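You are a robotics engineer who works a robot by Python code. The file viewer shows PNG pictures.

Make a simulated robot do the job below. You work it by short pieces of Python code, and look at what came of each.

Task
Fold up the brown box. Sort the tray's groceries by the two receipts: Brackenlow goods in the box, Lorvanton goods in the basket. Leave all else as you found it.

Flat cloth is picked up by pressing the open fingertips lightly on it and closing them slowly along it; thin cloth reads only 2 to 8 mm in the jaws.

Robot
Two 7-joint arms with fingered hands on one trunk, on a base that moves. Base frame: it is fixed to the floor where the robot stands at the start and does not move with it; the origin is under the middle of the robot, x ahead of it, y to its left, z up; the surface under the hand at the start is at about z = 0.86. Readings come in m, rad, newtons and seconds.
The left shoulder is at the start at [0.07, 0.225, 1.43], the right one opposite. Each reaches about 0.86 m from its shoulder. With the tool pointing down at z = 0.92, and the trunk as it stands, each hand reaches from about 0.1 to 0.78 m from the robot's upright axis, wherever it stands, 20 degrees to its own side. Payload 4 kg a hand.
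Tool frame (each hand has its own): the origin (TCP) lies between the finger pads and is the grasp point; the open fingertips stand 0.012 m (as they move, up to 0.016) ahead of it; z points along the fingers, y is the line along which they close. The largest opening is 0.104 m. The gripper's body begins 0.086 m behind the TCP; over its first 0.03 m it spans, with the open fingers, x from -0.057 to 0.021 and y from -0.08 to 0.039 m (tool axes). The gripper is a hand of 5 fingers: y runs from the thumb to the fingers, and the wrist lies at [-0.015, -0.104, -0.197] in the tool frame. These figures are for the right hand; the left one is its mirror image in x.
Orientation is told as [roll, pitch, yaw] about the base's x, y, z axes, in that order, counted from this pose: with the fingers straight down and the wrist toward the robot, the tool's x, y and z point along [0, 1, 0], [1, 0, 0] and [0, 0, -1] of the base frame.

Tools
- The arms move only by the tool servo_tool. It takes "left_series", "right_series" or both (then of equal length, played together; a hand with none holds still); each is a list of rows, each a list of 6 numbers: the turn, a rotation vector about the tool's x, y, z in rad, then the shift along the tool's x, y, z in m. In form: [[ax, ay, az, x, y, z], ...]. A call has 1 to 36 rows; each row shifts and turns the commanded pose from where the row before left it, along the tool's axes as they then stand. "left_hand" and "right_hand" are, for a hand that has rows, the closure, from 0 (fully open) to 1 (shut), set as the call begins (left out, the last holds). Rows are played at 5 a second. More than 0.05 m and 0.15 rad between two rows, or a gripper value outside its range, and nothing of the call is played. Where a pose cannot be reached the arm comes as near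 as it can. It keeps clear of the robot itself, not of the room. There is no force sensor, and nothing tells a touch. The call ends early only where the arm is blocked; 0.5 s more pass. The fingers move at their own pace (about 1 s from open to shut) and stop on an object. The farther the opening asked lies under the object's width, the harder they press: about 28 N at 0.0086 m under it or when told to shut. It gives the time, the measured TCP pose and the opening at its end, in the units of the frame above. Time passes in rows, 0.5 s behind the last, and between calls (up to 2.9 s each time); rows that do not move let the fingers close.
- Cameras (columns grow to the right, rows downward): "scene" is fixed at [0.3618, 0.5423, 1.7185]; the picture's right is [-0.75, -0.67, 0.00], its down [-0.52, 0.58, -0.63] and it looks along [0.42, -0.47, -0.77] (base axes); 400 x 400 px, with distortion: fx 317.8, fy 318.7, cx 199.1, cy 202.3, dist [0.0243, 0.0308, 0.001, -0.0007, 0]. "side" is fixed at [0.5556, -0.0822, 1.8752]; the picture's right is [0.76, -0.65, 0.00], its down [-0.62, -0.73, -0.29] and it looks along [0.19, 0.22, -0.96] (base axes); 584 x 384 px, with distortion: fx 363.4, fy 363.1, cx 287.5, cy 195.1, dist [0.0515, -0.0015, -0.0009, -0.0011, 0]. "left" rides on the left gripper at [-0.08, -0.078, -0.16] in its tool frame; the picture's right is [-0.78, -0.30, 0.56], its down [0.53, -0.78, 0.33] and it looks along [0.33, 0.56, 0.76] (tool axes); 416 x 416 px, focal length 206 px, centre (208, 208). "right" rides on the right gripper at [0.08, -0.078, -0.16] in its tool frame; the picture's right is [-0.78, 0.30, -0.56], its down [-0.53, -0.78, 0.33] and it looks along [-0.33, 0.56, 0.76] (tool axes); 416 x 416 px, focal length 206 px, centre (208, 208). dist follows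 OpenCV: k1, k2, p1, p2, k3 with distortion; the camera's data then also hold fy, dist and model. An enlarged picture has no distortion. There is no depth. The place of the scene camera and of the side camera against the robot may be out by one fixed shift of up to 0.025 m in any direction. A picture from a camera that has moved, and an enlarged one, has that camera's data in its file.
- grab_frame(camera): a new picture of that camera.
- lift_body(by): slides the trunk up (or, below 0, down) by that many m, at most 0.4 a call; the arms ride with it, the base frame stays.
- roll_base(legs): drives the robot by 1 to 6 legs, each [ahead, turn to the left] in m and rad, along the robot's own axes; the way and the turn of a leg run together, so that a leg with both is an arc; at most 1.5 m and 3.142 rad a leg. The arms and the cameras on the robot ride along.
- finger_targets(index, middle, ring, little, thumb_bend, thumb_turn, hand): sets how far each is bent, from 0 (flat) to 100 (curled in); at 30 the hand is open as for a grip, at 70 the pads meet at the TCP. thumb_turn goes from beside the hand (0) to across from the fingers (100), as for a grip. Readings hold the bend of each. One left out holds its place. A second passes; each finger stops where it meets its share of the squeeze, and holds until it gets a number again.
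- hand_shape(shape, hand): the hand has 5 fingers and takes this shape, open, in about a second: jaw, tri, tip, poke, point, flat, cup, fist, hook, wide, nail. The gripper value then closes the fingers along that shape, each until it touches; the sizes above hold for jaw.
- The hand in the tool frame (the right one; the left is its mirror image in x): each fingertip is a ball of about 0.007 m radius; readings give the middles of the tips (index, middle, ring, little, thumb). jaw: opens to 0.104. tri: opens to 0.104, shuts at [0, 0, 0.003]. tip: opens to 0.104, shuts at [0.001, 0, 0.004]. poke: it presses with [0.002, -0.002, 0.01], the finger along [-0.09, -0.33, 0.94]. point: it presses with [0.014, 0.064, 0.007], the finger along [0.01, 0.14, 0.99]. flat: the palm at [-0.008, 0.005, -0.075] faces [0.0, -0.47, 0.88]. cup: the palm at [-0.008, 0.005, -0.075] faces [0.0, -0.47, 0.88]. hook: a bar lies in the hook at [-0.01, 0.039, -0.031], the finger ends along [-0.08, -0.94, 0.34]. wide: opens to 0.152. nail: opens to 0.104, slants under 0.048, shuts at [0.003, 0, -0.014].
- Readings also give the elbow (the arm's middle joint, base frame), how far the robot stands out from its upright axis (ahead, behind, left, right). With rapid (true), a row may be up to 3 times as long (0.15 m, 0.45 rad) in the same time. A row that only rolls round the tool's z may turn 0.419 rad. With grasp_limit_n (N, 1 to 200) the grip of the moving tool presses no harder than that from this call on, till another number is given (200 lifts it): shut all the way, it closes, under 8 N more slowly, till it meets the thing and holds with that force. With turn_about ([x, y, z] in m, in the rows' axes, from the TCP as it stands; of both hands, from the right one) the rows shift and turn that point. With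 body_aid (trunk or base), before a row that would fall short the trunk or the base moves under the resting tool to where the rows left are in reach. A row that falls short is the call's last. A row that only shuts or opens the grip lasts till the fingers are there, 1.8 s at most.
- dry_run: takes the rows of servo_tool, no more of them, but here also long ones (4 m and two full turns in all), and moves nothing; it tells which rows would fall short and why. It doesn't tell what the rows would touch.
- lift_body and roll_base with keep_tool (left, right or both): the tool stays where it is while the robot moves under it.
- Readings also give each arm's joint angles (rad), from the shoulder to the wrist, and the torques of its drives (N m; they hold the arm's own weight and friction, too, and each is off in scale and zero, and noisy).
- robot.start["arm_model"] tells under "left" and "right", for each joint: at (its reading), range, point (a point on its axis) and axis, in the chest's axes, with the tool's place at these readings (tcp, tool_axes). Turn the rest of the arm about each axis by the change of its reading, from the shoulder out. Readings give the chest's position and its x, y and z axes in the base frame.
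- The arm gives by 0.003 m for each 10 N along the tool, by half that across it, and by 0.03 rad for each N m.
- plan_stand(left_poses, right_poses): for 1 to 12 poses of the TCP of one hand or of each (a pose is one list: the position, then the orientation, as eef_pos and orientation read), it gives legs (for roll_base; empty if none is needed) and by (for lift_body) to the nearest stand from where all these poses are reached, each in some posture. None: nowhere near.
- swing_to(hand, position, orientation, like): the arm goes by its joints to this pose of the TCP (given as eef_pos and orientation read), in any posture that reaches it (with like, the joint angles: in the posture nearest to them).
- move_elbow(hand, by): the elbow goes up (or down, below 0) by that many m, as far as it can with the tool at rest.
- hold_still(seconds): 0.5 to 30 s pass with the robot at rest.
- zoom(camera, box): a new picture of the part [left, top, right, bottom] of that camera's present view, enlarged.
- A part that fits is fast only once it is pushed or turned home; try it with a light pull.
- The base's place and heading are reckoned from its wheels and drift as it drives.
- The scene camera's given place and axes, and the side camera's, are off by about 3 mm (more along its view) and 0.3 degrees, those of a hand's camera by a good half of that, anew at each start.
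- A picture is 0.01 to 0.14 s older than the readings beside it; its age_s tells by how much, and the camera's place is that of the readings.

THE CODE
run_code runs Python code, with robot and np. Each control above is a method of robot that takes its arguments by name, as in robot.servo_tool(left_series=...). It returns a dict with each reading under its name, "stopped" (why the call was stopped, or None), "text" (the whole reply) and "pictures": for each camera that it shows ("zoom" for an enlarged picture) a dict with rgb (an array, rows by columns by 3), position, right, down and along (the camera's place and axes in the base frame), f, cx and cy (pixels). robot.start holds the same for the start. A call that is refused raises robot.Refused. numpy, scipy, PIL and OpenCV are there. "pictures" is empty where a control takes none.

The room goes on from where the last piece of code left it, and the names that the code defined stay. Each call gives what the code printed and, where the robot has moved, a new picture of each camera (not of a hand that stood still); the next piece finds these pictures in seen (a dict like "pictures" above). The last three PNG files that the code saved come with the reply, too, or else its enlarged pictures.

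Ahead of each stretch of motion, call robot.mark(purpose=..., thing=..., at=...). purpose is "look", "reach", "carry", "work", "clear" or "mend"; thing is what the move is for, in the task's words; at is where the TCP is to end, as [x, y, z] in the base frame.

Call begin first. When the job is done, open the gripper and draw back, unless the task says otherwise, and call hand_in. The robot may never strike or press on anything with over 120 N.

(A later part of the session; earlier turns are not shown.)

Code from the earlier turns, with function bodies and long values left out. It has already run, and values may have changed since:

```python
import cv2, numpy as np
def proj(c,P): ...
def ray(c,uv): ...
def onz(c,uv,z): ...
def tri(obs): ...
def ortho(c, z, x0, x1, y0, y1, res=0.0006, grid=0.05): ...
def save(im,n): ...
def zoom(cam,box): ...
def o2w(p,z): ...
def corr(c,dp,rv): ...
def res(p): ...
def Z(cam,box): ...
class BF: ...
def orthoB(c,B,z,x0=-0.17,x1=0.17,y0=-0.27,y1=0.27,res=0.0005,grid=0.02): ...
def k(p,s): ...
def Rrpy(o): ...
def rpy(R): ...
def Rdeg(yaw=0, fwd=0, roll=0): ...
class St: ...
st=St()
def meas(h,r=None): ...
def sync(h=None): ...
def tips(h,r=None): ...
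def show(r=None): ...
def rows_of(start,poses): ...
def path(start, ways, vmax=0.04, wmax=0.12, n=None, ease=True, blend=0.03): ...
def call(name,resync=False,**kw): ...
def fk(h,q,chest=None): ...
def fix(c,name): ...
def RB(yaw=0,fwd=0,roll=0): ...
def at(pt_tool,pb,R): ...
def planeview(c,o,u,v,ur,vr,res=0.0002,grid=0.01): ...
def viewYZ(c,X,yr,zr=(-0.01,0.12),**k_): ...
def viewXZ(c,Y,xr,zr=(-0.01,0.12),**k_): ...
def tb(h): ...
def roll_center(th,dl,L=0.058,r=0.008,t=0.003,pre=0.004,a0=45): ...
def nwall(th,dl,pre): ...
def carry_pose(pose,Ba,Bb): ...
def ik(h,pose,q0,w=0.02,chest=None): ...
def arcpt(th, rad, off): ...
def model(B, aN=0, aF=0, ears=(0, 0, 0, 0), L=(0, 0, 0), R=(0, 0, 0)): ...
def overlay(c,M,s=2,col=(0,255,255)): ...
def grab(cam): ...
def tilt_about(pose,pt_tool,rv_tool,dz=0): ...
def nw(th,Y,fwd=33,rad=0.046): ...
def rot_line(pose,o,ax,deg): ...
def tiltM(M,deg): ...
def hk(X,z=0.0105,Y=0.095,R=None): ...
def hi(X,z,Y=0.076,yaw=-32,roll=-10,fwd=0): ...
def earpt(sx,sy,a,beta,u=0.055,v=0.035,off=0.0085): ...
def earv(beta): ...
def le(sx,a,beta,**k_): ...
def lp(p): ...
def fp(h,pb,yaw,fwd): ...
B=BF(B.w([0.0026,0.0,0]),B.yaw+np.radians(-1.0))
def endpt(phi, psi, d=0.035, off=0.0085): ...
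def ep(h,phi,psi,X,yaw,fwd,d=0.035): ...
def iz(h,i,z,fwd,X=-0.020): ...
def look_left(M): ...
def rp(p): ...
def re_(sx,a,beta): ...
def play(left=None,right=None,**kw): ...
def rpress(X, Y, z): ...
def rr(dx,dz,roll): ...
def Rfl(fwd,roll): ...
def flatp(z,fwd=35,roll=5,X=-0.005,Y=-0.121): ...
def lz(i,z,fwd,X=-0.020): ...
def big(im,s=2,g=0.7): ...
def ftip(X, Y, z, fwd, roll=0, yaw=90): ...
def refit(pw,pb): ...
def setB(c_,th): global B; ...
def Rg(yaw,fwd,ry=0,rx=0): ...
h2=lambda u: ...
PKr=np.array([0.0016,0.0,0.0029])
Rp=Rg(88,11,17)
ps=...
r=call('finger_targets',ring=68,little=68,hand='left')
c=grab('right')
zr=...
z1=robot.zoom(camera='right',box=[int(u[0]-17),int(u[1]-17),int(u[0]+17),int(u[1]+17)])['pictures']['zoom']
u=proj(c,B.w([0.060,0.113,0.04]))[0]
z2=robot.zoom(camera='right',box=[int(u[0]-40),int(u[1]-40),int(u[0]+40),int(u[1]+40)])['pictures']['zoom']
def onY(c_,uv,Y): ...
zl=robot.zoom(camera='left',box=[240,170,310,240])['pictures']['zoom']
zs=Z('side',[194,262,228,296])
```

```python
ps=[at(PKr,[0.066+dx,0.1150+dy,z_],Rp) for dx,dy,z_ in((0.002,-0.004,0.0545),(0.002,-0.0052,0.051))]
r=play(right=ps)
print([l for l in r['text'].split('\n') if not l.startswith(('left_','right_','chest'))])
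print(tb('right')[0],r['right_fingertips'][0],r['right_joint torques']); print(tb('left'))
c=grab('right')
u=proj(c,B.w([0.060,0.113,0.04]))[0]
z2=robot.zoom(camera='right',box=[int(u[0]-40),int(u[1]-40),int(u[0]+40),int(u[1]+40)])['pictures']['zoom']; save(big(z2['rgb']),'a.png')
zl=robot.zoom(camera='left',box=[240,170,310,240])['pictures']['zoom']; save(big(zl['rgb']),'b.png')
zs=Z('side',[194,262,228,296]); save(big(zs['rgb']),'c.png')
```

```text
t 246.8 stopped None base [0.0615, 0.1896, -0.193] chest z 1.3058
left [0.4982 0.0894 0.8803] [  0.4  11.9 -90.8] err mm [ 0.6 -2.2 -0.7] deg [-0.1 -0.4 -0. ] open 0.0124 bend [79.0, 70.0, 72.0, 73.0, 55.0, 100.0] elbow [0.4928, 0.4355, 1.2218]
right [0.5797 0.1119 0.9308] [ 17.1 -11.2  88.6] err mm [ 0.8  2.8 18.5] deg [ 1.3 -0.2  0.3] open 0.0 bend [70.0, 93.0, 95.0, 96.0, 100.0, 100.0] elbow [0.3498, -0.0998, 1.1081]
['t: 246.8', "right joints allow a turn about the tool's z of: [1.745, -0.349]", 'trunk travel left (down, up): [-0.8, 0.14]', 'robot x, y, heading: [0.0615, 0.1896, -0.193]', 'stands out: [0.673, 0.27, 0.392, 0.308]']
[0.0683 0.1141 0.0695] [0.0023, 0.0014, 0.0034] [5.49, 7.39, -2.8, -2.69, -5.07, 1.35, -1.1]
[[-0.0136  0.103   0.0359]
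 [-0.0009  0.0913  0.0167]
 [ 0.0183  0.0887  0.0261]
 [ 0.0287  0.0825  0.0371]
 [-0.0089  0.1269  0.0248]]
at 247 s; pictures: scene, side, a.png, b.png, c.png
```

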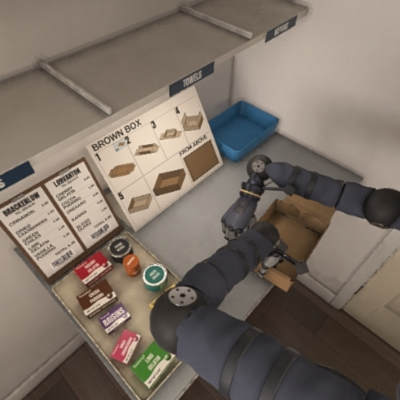

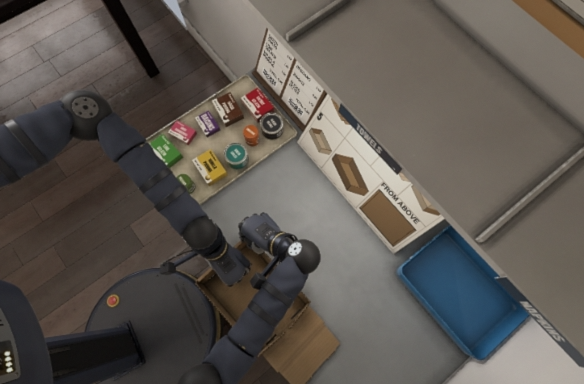

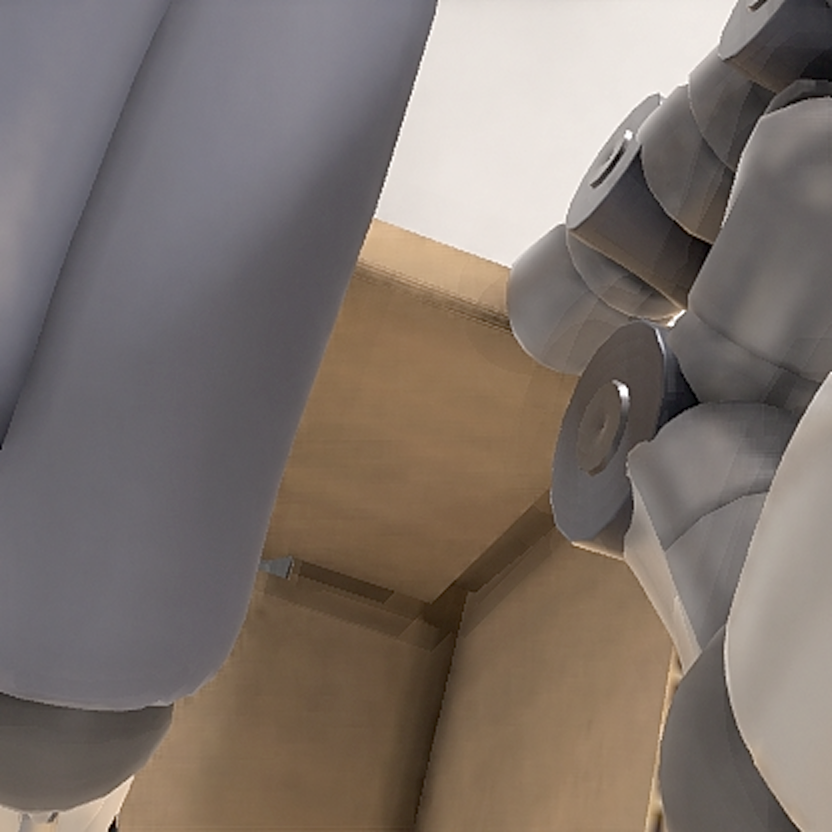

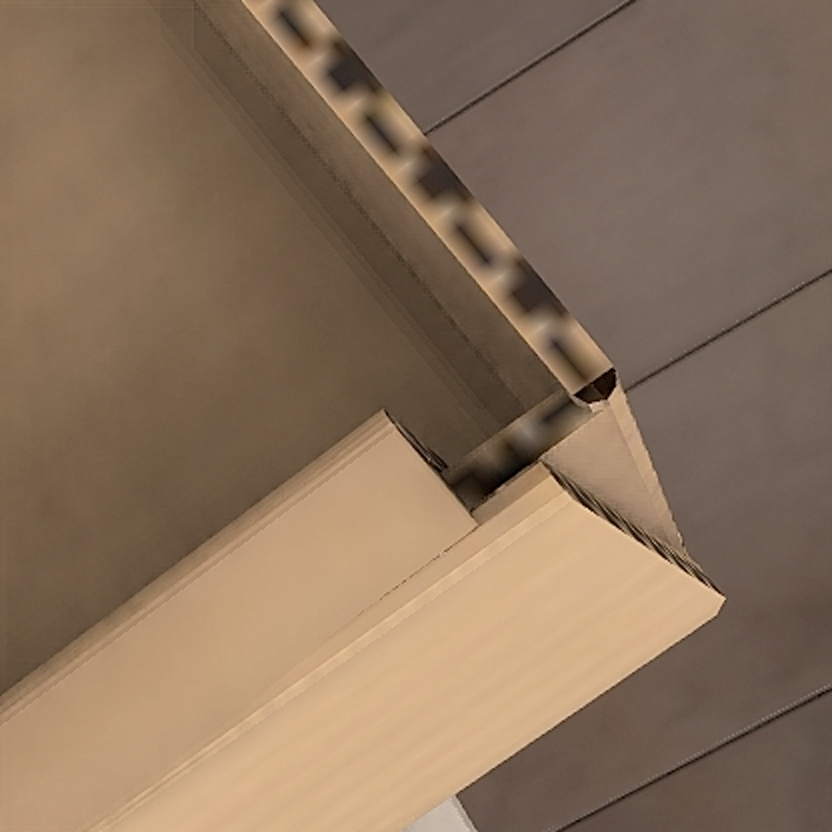

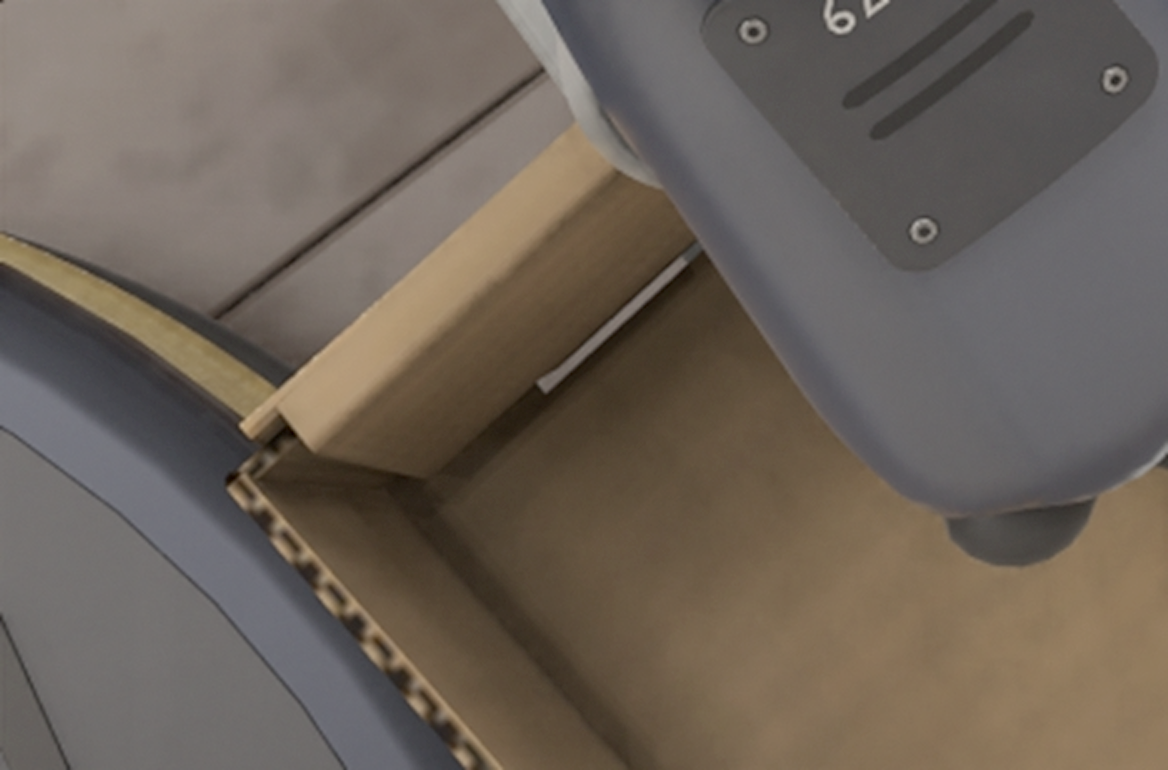

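```python
r=call('finger_targets',index=73,hand='left'); show()
print([l for l in r['text'].split('\n') if not l.startswith(('left_','right_','chest'))])
print(tb('right')[0],r['right_joint torques']); print(tb('left'))
def look3():
    c=grab('right')
    u=proj(c,B.w([0.060,0.113,0.04]))[0]
    z2=robot.zoom(camera='right',box=[int(u[0]-40),int(u[1]-40),int(u[0]+40),int(u[1]+40)])['pictures']['zoom']; save(big(z2['rgb']),'a.png')
    zl=robot.zoom(camera='left',box=[240,170,310,240])['pictures']['zoom']; save(big(zl['rgb']),'b.png')
    zs=Z('side',[194,262,228,296]); save(big(zs['rgb']),'c.png')
look3()
```

```text
t 248.8 stopped None base [0.0615, 0.1896, -0.193] chest z 1.3055
left [0.4972 0.0892 0.8802] [  0.3  12.1 -90.8] err mm [-0.4 -2.4 -0.8] deg [ 0.1 -0.3 -0.1] open 0.0185 bend [73.0, 70.0, 69.0, 69.0, 56.0, 100.0] elbow [0.492, 0.4338, 1.2212]
right [0.5793 0.112  0.931 ] [ 17.  -11.1  88.6] err mm [ 0.4  2.9 18.7] deg [ 1.2 -0.3  0.3] open 0.0 bend [71.0, 93.0, 95.0, 96.0, 100.0, 100.0] elbow [0.3498, -0.0998, 1.1081]
['t: 248.8', 'trunk travel left (down, up): [-0.8, 0.14]', 'robot x, y, heading: [0.0615, 0.1896, -0.193]', 'stands out: [0.673, 0.27, 0.391, 0.308]']
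[0.0679 0.1142 0.0697] [5.27, 6.29, -3.06, -2.05, -4.8, 0.89, -0.86]
[[-0.0202  0.0953  0.0219]
 [-0.0019  0.0912  0.0166]
 [ 0.0176  0.0849  0.0205]
 [ 0.0294  0.0774  0.0321]
 [-0.0098  0.1267  0.0248]]
at 249 s; pictures: scene, left, side, a.png, b.png, c.png
```

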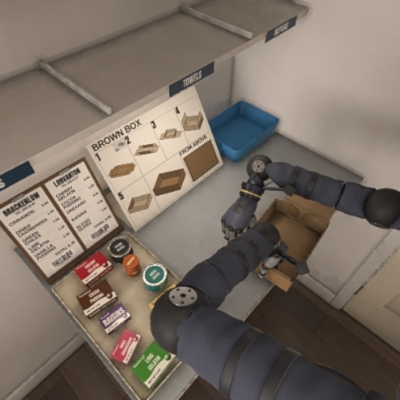

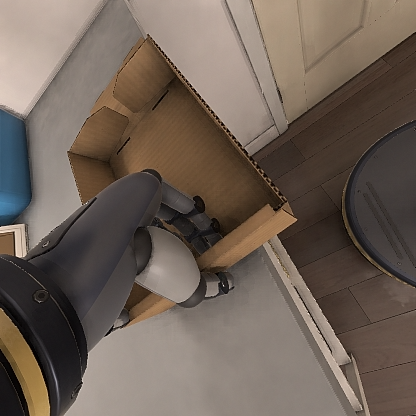

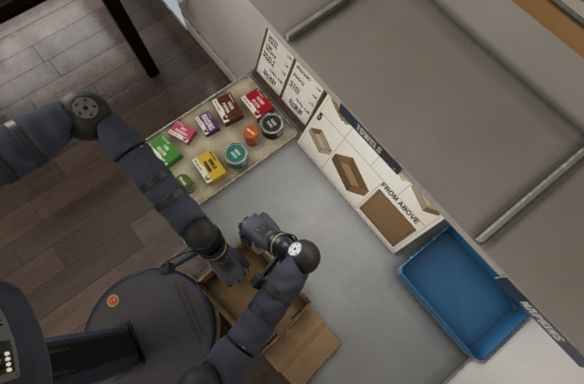

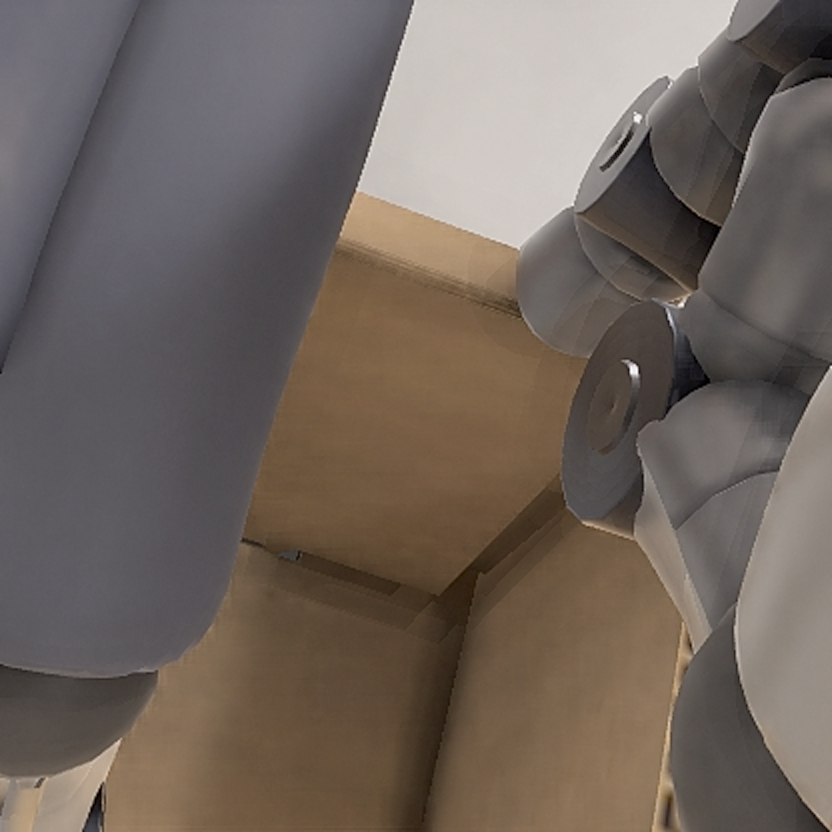

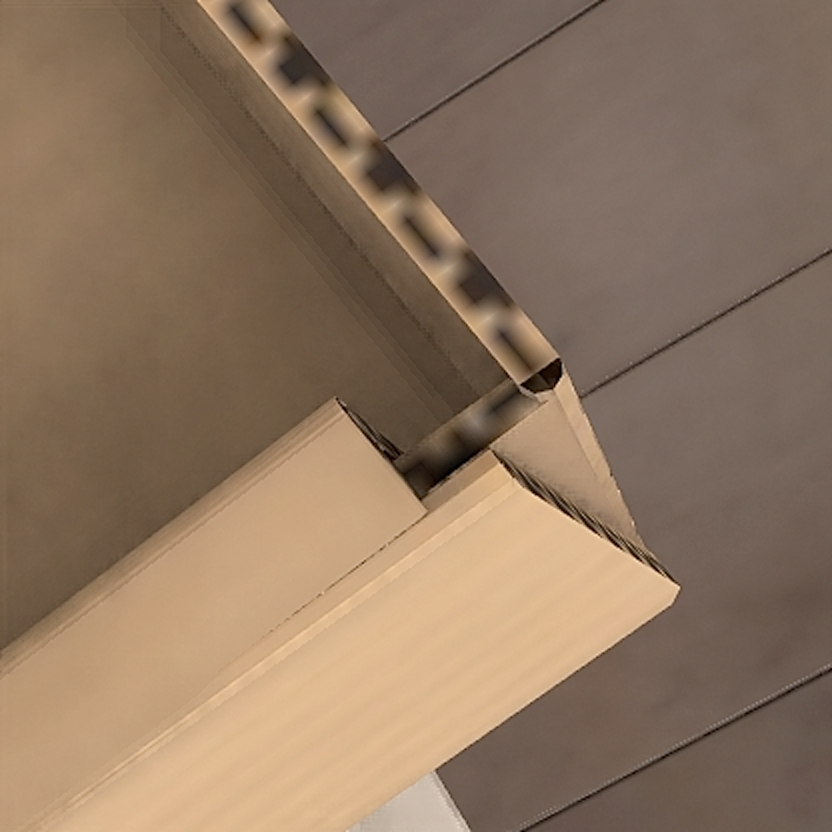

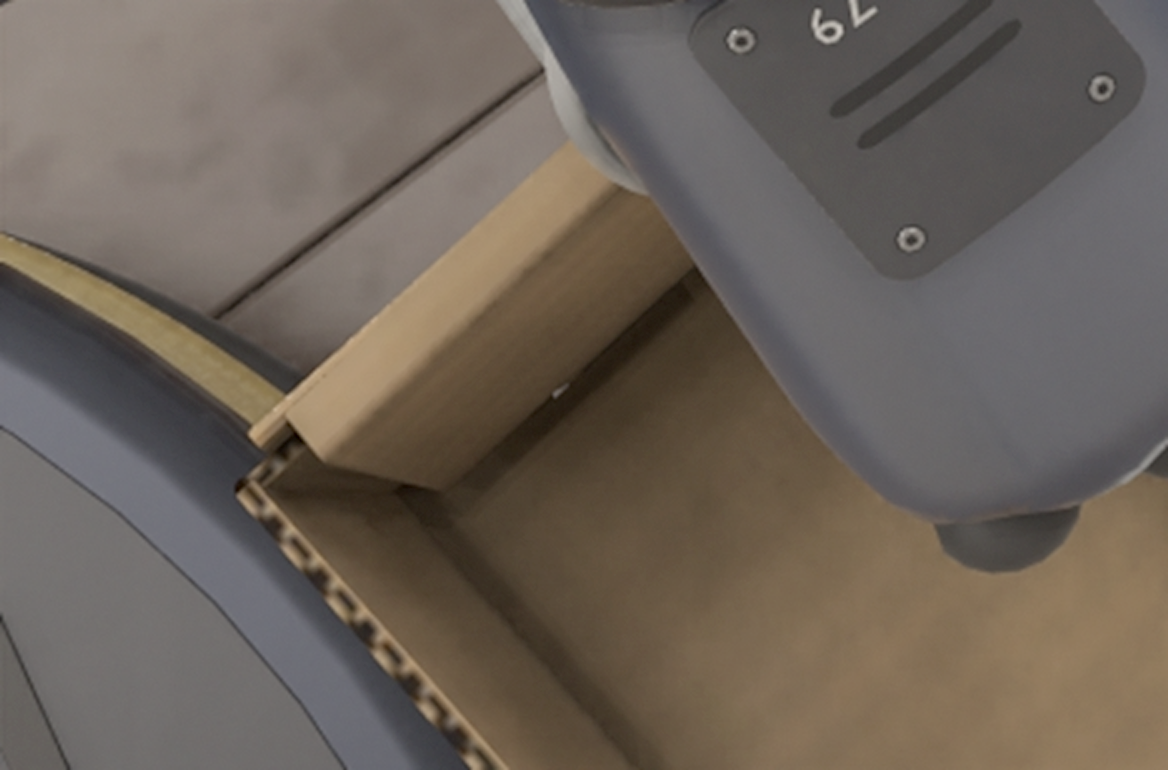

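```python
ps=[at(PKr,[0.066+dx,0.1150+dy,z_],Rp) for dx,dy,z_ in((0.001,-0.002,0.062),(0.001,-0.002,0.078))]+path(at(PKr,[0.067,0.113,0.078],Rp),[at(PKr,[0.075,0.085,0.100],Rp),at(PKr,[0.072,-0.010,0.108],Rg(86,4,12))],vmax=0.04,blend=0.015)
robot.mark(purpose='clear',thing='brown box, top of the left wall',at=[float(x) for x in ps[-1][0]])
r=play(right=ps)
print(tb('left'))
c=grab('right')
u=proj(c,B.w([0.055,0.113,0.03]))[0]
z2=robot.zoom(camera='right',box=[int(u[0]-30),int(u[1]-30),int(u[0]+30),int(u[1]+30)])['pictures']['zoom']; save(big(z2['rgb']),'a.png')
u=proj(c,B.w([-0.055,0.113,0.03]))[0]
z3=robot.zoom(camera='right',box=[int(u[0]-30),int(u[1]-30),int(u[0]+30),int(u[1]+30)])['pictures']['zoom']; save(big(z3['rgb']),'b.png')
zs=Z('side',[190,225,270,305]); save(big(zs['rgb']),'c.png')
```

```text
t 250.7 stopped None base [0.0615, 0.1896, -0.193] chest z 1.3038
left [0.4994 0.089  0.8786] [  0.2  12.1 -90.8] err mm [ 1.8 -2.6 -2.4] deg [ 0.1 -0.2 -0. ] open 0.0185 bend [73.0, 70.0, 69.0, 69.0, 55.0, 100.0] elbow [0.4941, 0.4318, 1.2209]
right [ 0.5915 -0.0131  0.9695] [12.1 -3.4 88.8] err mm [ 1.6 -3.1 -0. ] deg [0.3 0.1 0.1] open 0.0 bend [71.0, 93.0, 95.0, 96.0, 100.0, 100.0] elbow [0.3412, -0.1725, 1.1302]
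[[-0.017   0.0952  0.02  ]
 [ 0.0003  0.0909  0.015 ]
 [ 0.0192  0.0845  0.0178]
 [ 0.0316  0.0764  0.0302]
 [-0.0083  0.1276  0.0235]]
at 251 s; pictures: scene, right, side, a.png, b.png, c.png
```

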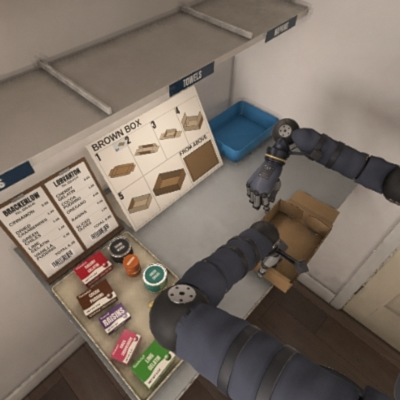

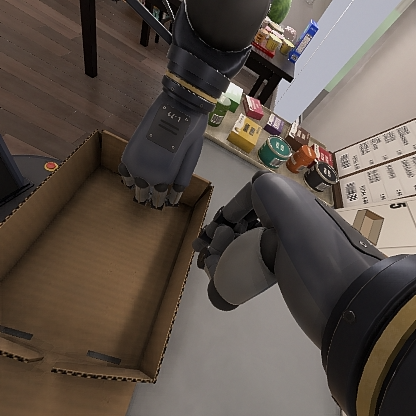

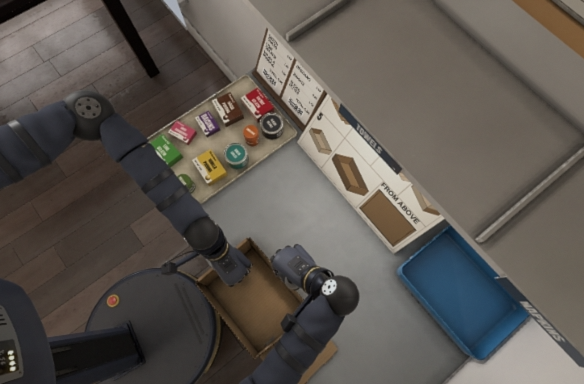

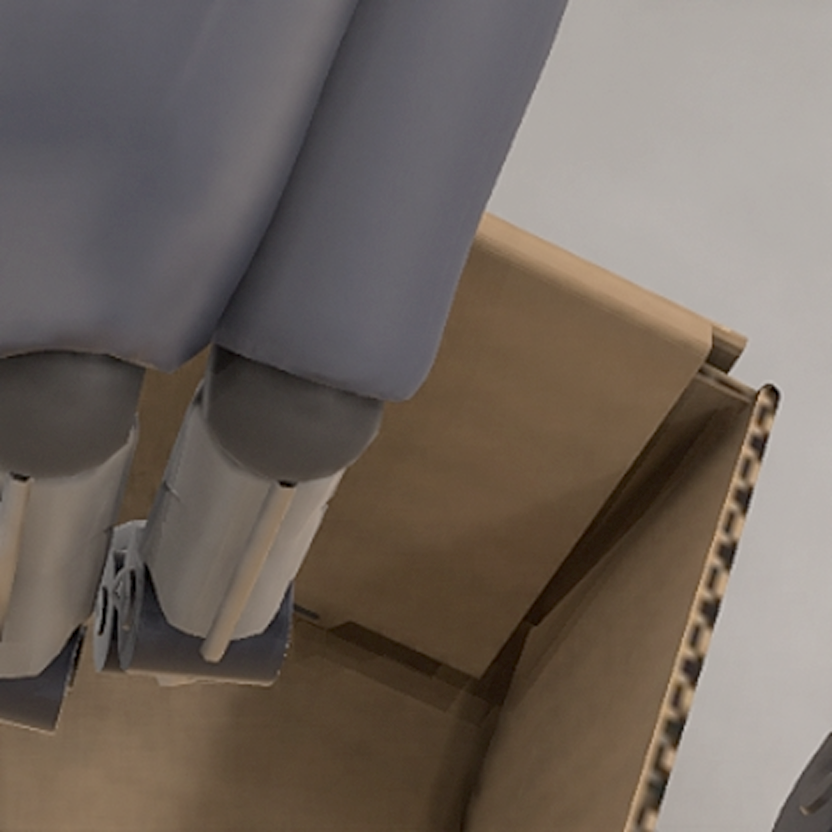

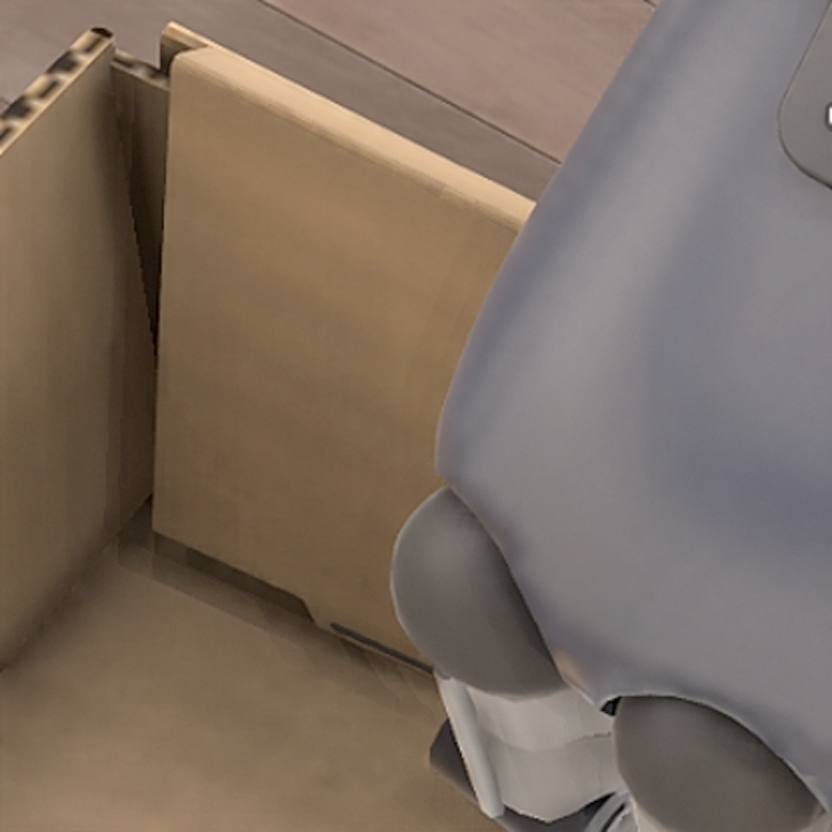

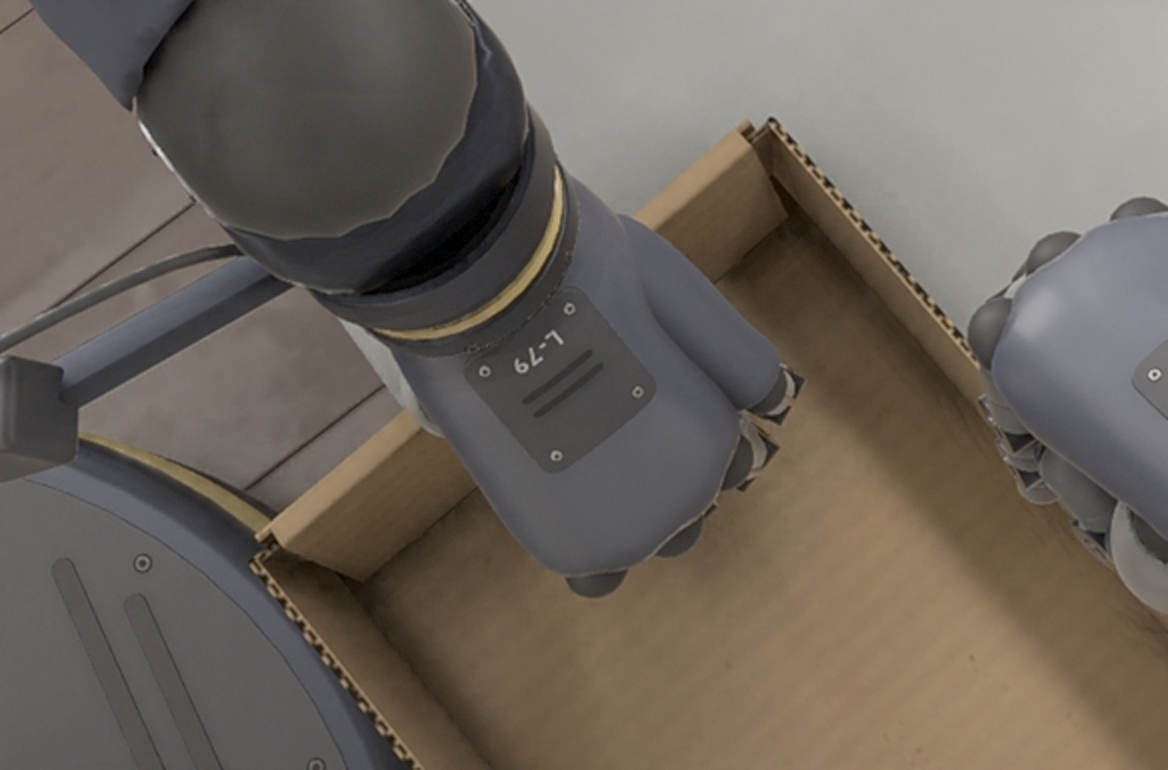

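```python
zl=robot.zoom(camera='left',box=[240,170,310,240])['pictures']['zoom']; save(big(zl['rgb']),'b.png')
zs=Z('side',[194,262,228,296]); save(big(zs['rgb']),'c.png')
zc=Z('scene',[296,196,346,236]); save(big(zc['rgb']),'a.png')
```

```text
at 251 s; pictures: b.png, c.png, a.png
```

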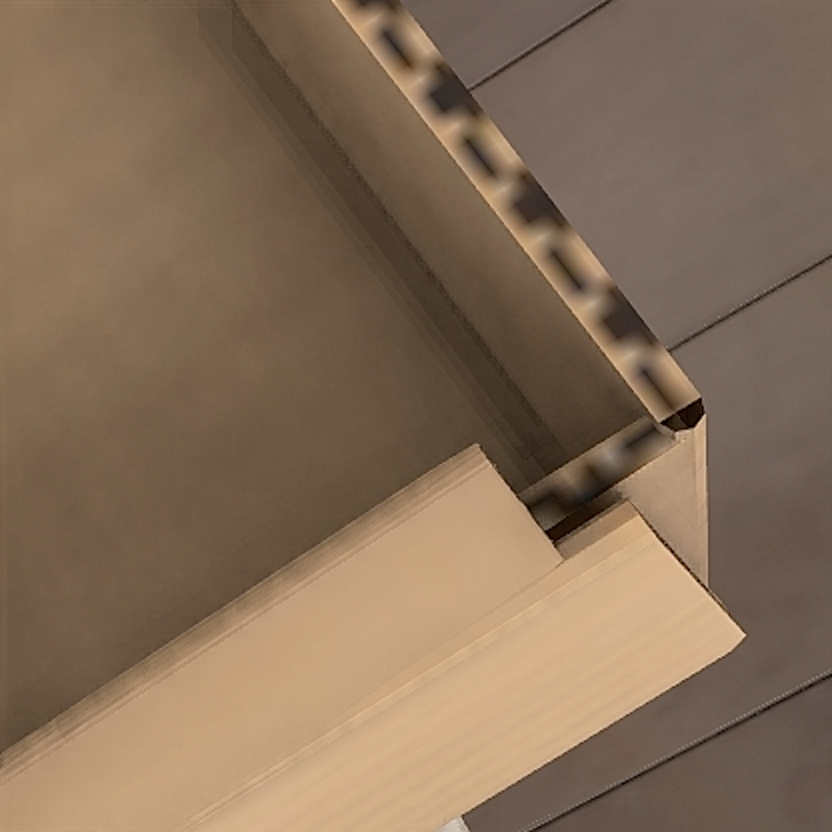

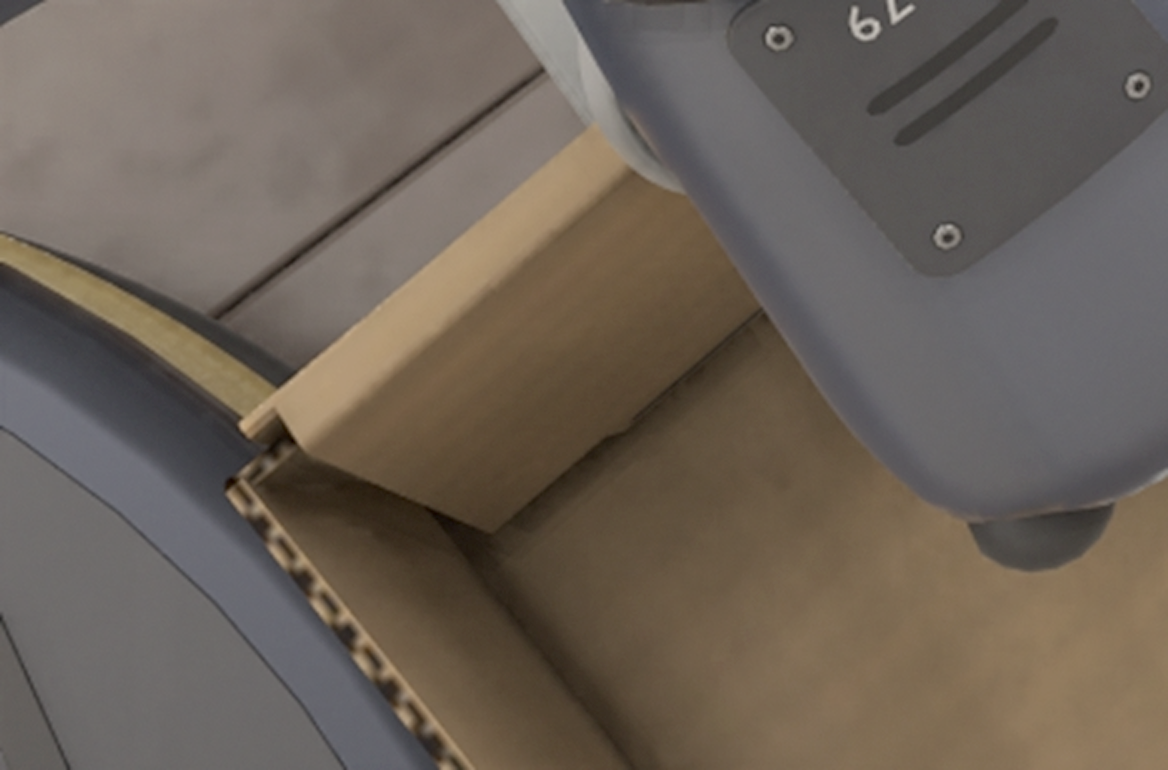

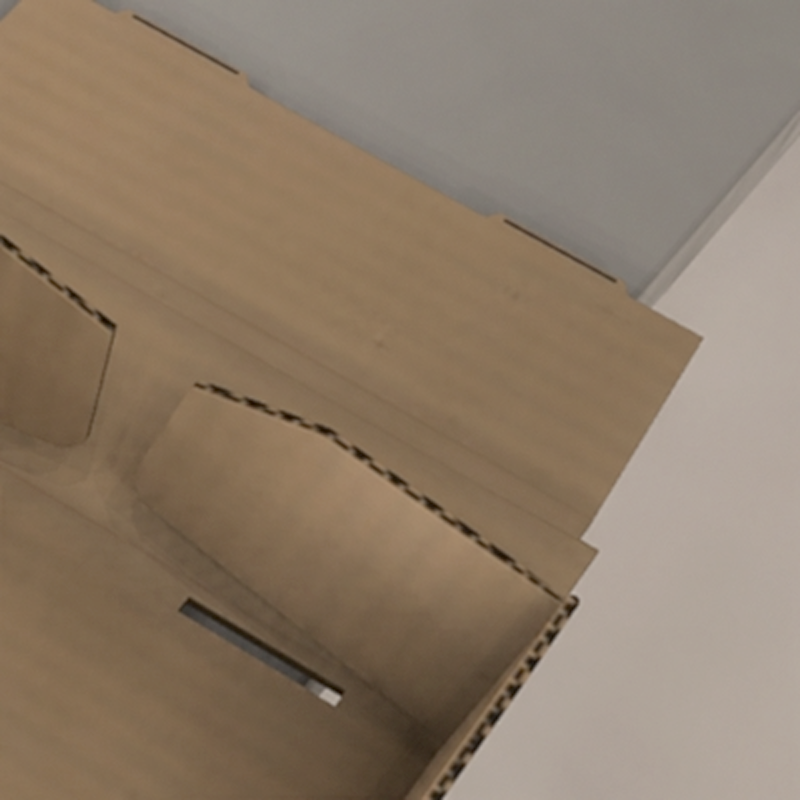

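```python
c=grab('right'); u=proj(c,B.w([0.066,0.113,0.045]))[0]
zr=robot.zoom(camera='right',box=[int(u[0]-35),int(u[1]-35),int(u[0]+35),int(u[1]+35)])['pictures']['zoom']
zs=Z('side',[228,230,268,270])
save(big(zr['rgb']),'a.png'); save(big(zs['rgb']),'b.png')
```

```text
at 251 s; pictures: a.png, b.png
```

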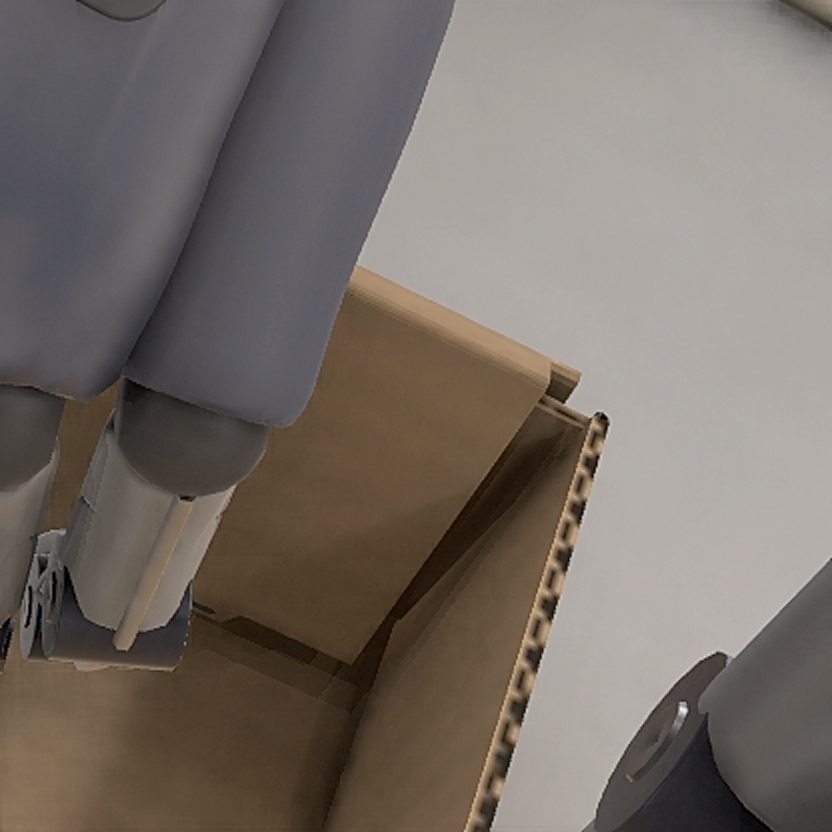

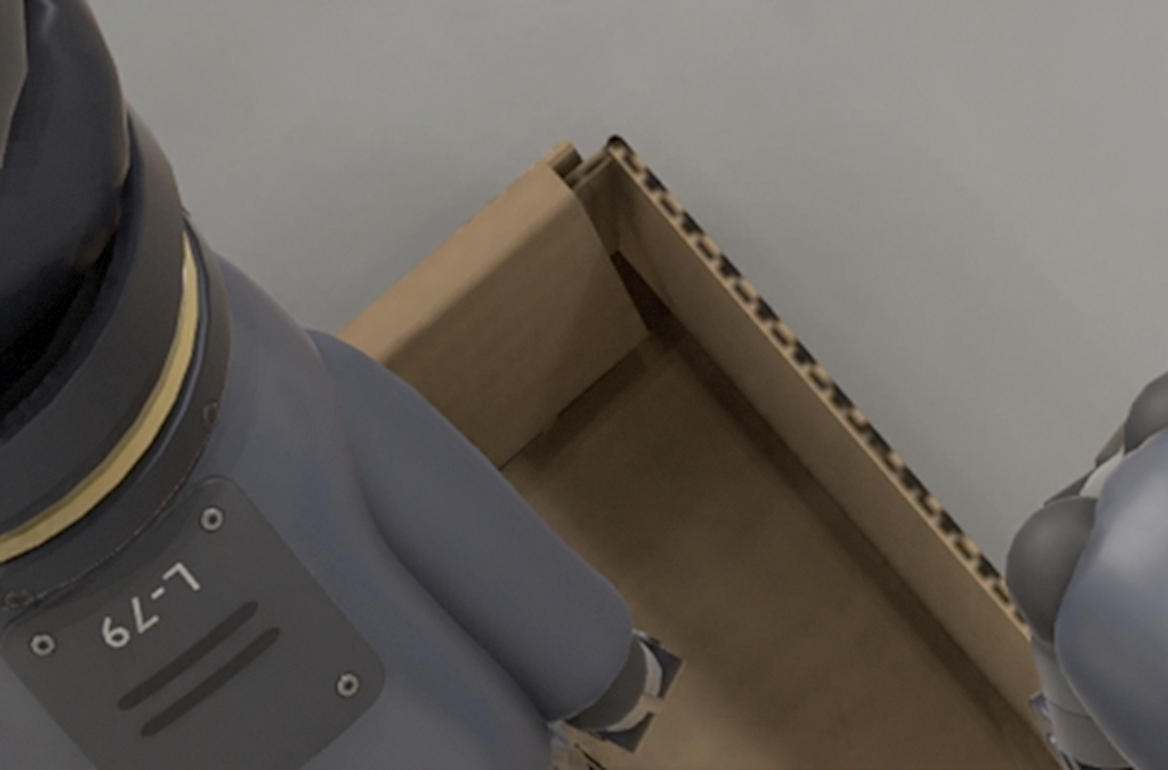

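```python
for nm,a_,b_ in(('inner top',(547,381),(575,196)),('strip outer',(550,362),(546,163)),('outer top',(580,374),(568,141)),('wall top',(600,415),(614,138)),('inner bottom',(352,665),(648,332))):
    p,e=tri([(zr,h2(a_)),(zs,h2(b_))]); print(nm,np.round(B.b(p),4),np.round(e,4))
```

```text
inner top [0.0772 0.1075 0.0665] [0.0016 0.0016]
strip outer [0.0776 0.1143 0.0628] [0.0015 0.0015]
outer top [0.0817 0.1145 0.0628] [0.0015 0.0015]
wall top [0.0863 0.111  0.0612] [0.0018 0.0018]
inner bottom [0.0745 0.0973 0.0096] [0.0013 0.0013]
at 251 s; pictures: none, as the robot has not moved
```

```python
zn=Z('side',[194,262,228,296])
pn=onz(zn,h2((242,428)),0.859+0.062); pf=onz(zs,h2((568,141)),0.859+0.0625)
print(B.b(pn),B.b(pf))
c=grab('right')
save(orthoB(c,B,0.003,x0=-0.11,x1=0.11,y0=-0.16,y1=0.15,res=0.0003,grid=0.02),'a.png')
cs=Z('side',[190,225,350,384]); save(orthoB(cs,B,0.060,x0=-0.11,x1=0.11,y0=-0.16,y1=0.15,res=0.0003,grid=0.02),'b.png')
```

```text
[-0.083   0.1199  0.062 ] [0.0832 0.1142 0.0625]
at 251 s; pictures: a.png, b.png
```

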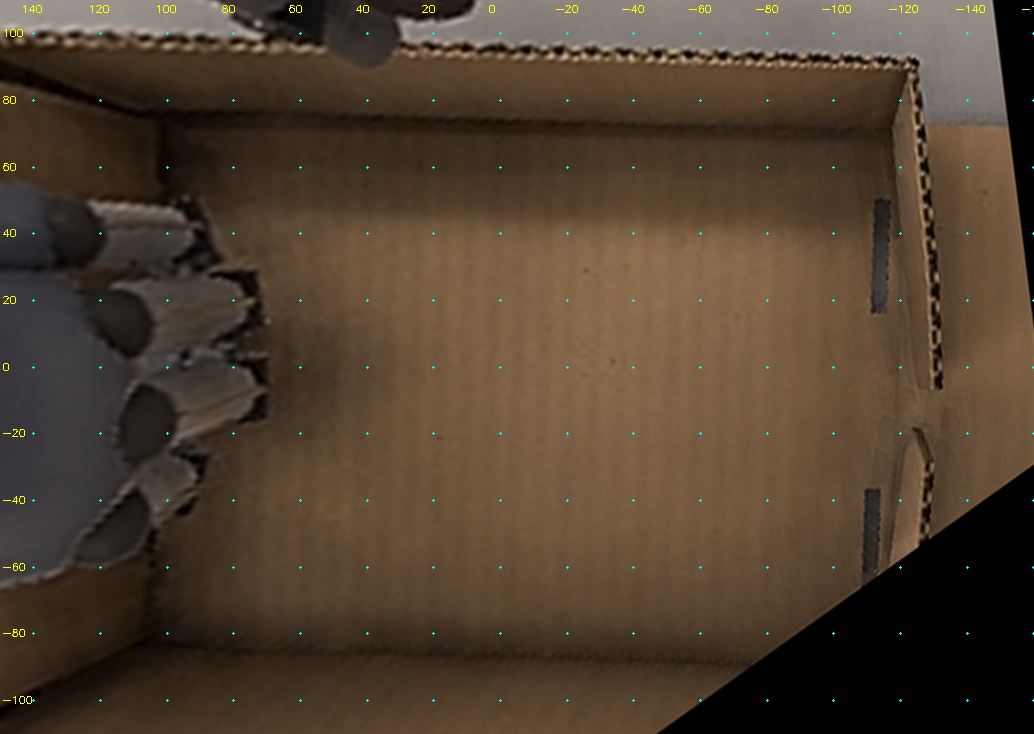

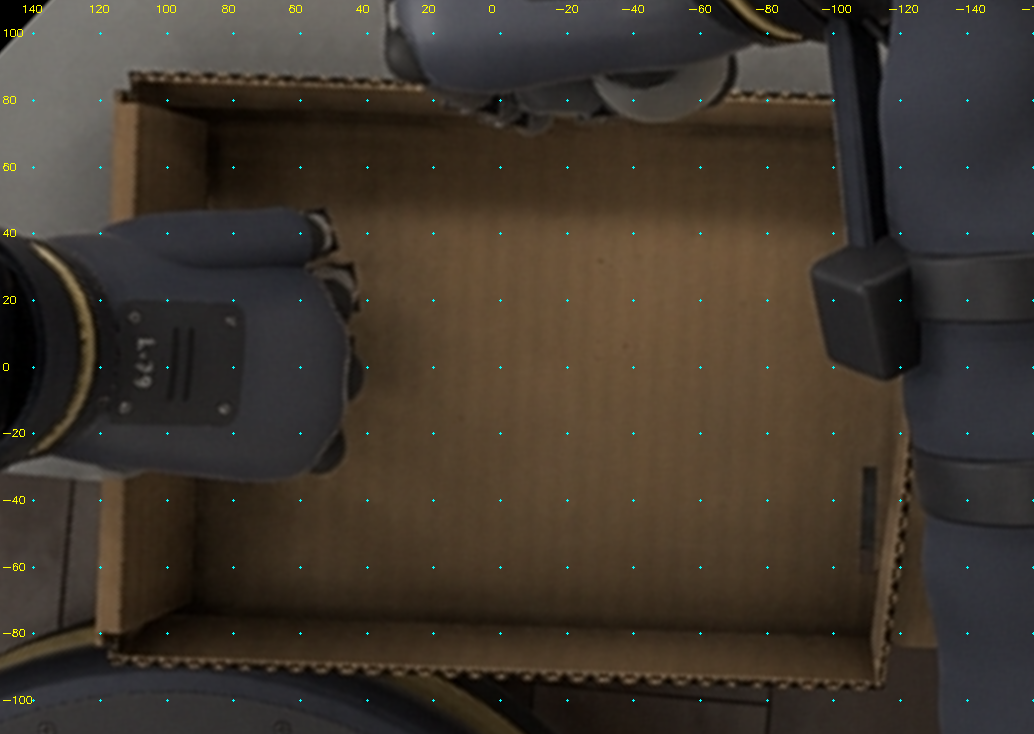

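```python
c_,th=refit([B.w([0.0505,-0.1148,0]),B.w([0.0165,-0.1135,0]),B.w([-0.0365,-0.1115,0]),pn,pf],[[.060,-.1125],[.027,-.1125],[-.027,-.1125],[-.083,.1185],[.083,.1185]])
old=B; setB(c_,th)
print('inner top now',B.b(old.w([0.0772,0.1075,0.0665])),'outer',B.b(old.w([0.0817,0.1145,0.0628])))
Rp=Rg(90,11,17)
Y0=B.b(old.w([0.066,0.1098,0.066]))[1]+0.0012; print(Y0)
hov=at(PKr,[0.066,Y0,0.077],Rp)
ap=path(st.cmd['right'],[at(PKr,[0.070,0.085,0.092],Rp),hov],vmax=0.04,blend=0.015)
ps=[at(PKr,[0.066+dx,Y0+dy,z_],Rp) for dx,dy,z_ in((0,-0.0002,0.070),(0.0005,-0.001,0.063))]
robot.mark(purpose='mend',thing='brown box, left tabs',at=[float(x) for x in ps[-1][0]])
r=play(right=ap+ps)
print(tb('right')[0]); print(tb('left'))
look3()
```

```text
res mm [[-0.2, -0.6], [0.9, -0.5], [-0.1, -0.4], [-0.2, 1.3], [-0.4, 0.2]] c [ 0.5103 -0.005 ] yaw 1.11
inner top now [0.0777 0.1113 0.0665] outer [0.0819 0.1185 0.0628]
0.11438750848783102
t 252.6 stopped None base [0.0615, 0.1896, -0.193] chest z 1.304
left [0.5001 0.089  0.8786] [  0.2  12.1 -90.8] err mm [ 2.5 -2.6 -2.4] deg [ 0.1 -0.2 -0. ] open 0.0181 bend [73.0, 70.0, 69.0, 69.0, 55.0, 100.0] elbow [0.4931, 0.433, 1.2228]
right [0.5781 0.1068 0.9307] [ 17.2 -11.3  88.1] err mm [ 1.1 -2.3  6.4] deg [ 0.8 -0.1  0.3] open 0.0 bend [71.0, 93.0, 95.0, 96.0, 100.0, 100.0] elbow [0.3417, -0.1053, 1.1047]
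[0.0663 0.1104 0.0692]
[[-0.0149  0.0964  0.0204]
 [ 0.0023  0.0915  0.015 ]
 [ 0.0214  0.086   0.0178]
 [ 0.0341  0.0784  0.0302]
 [-0.0078  0.1279  0.0235]]
at 253 s; pictures: scene, right, left, side, a.png, b.png, c.png
```

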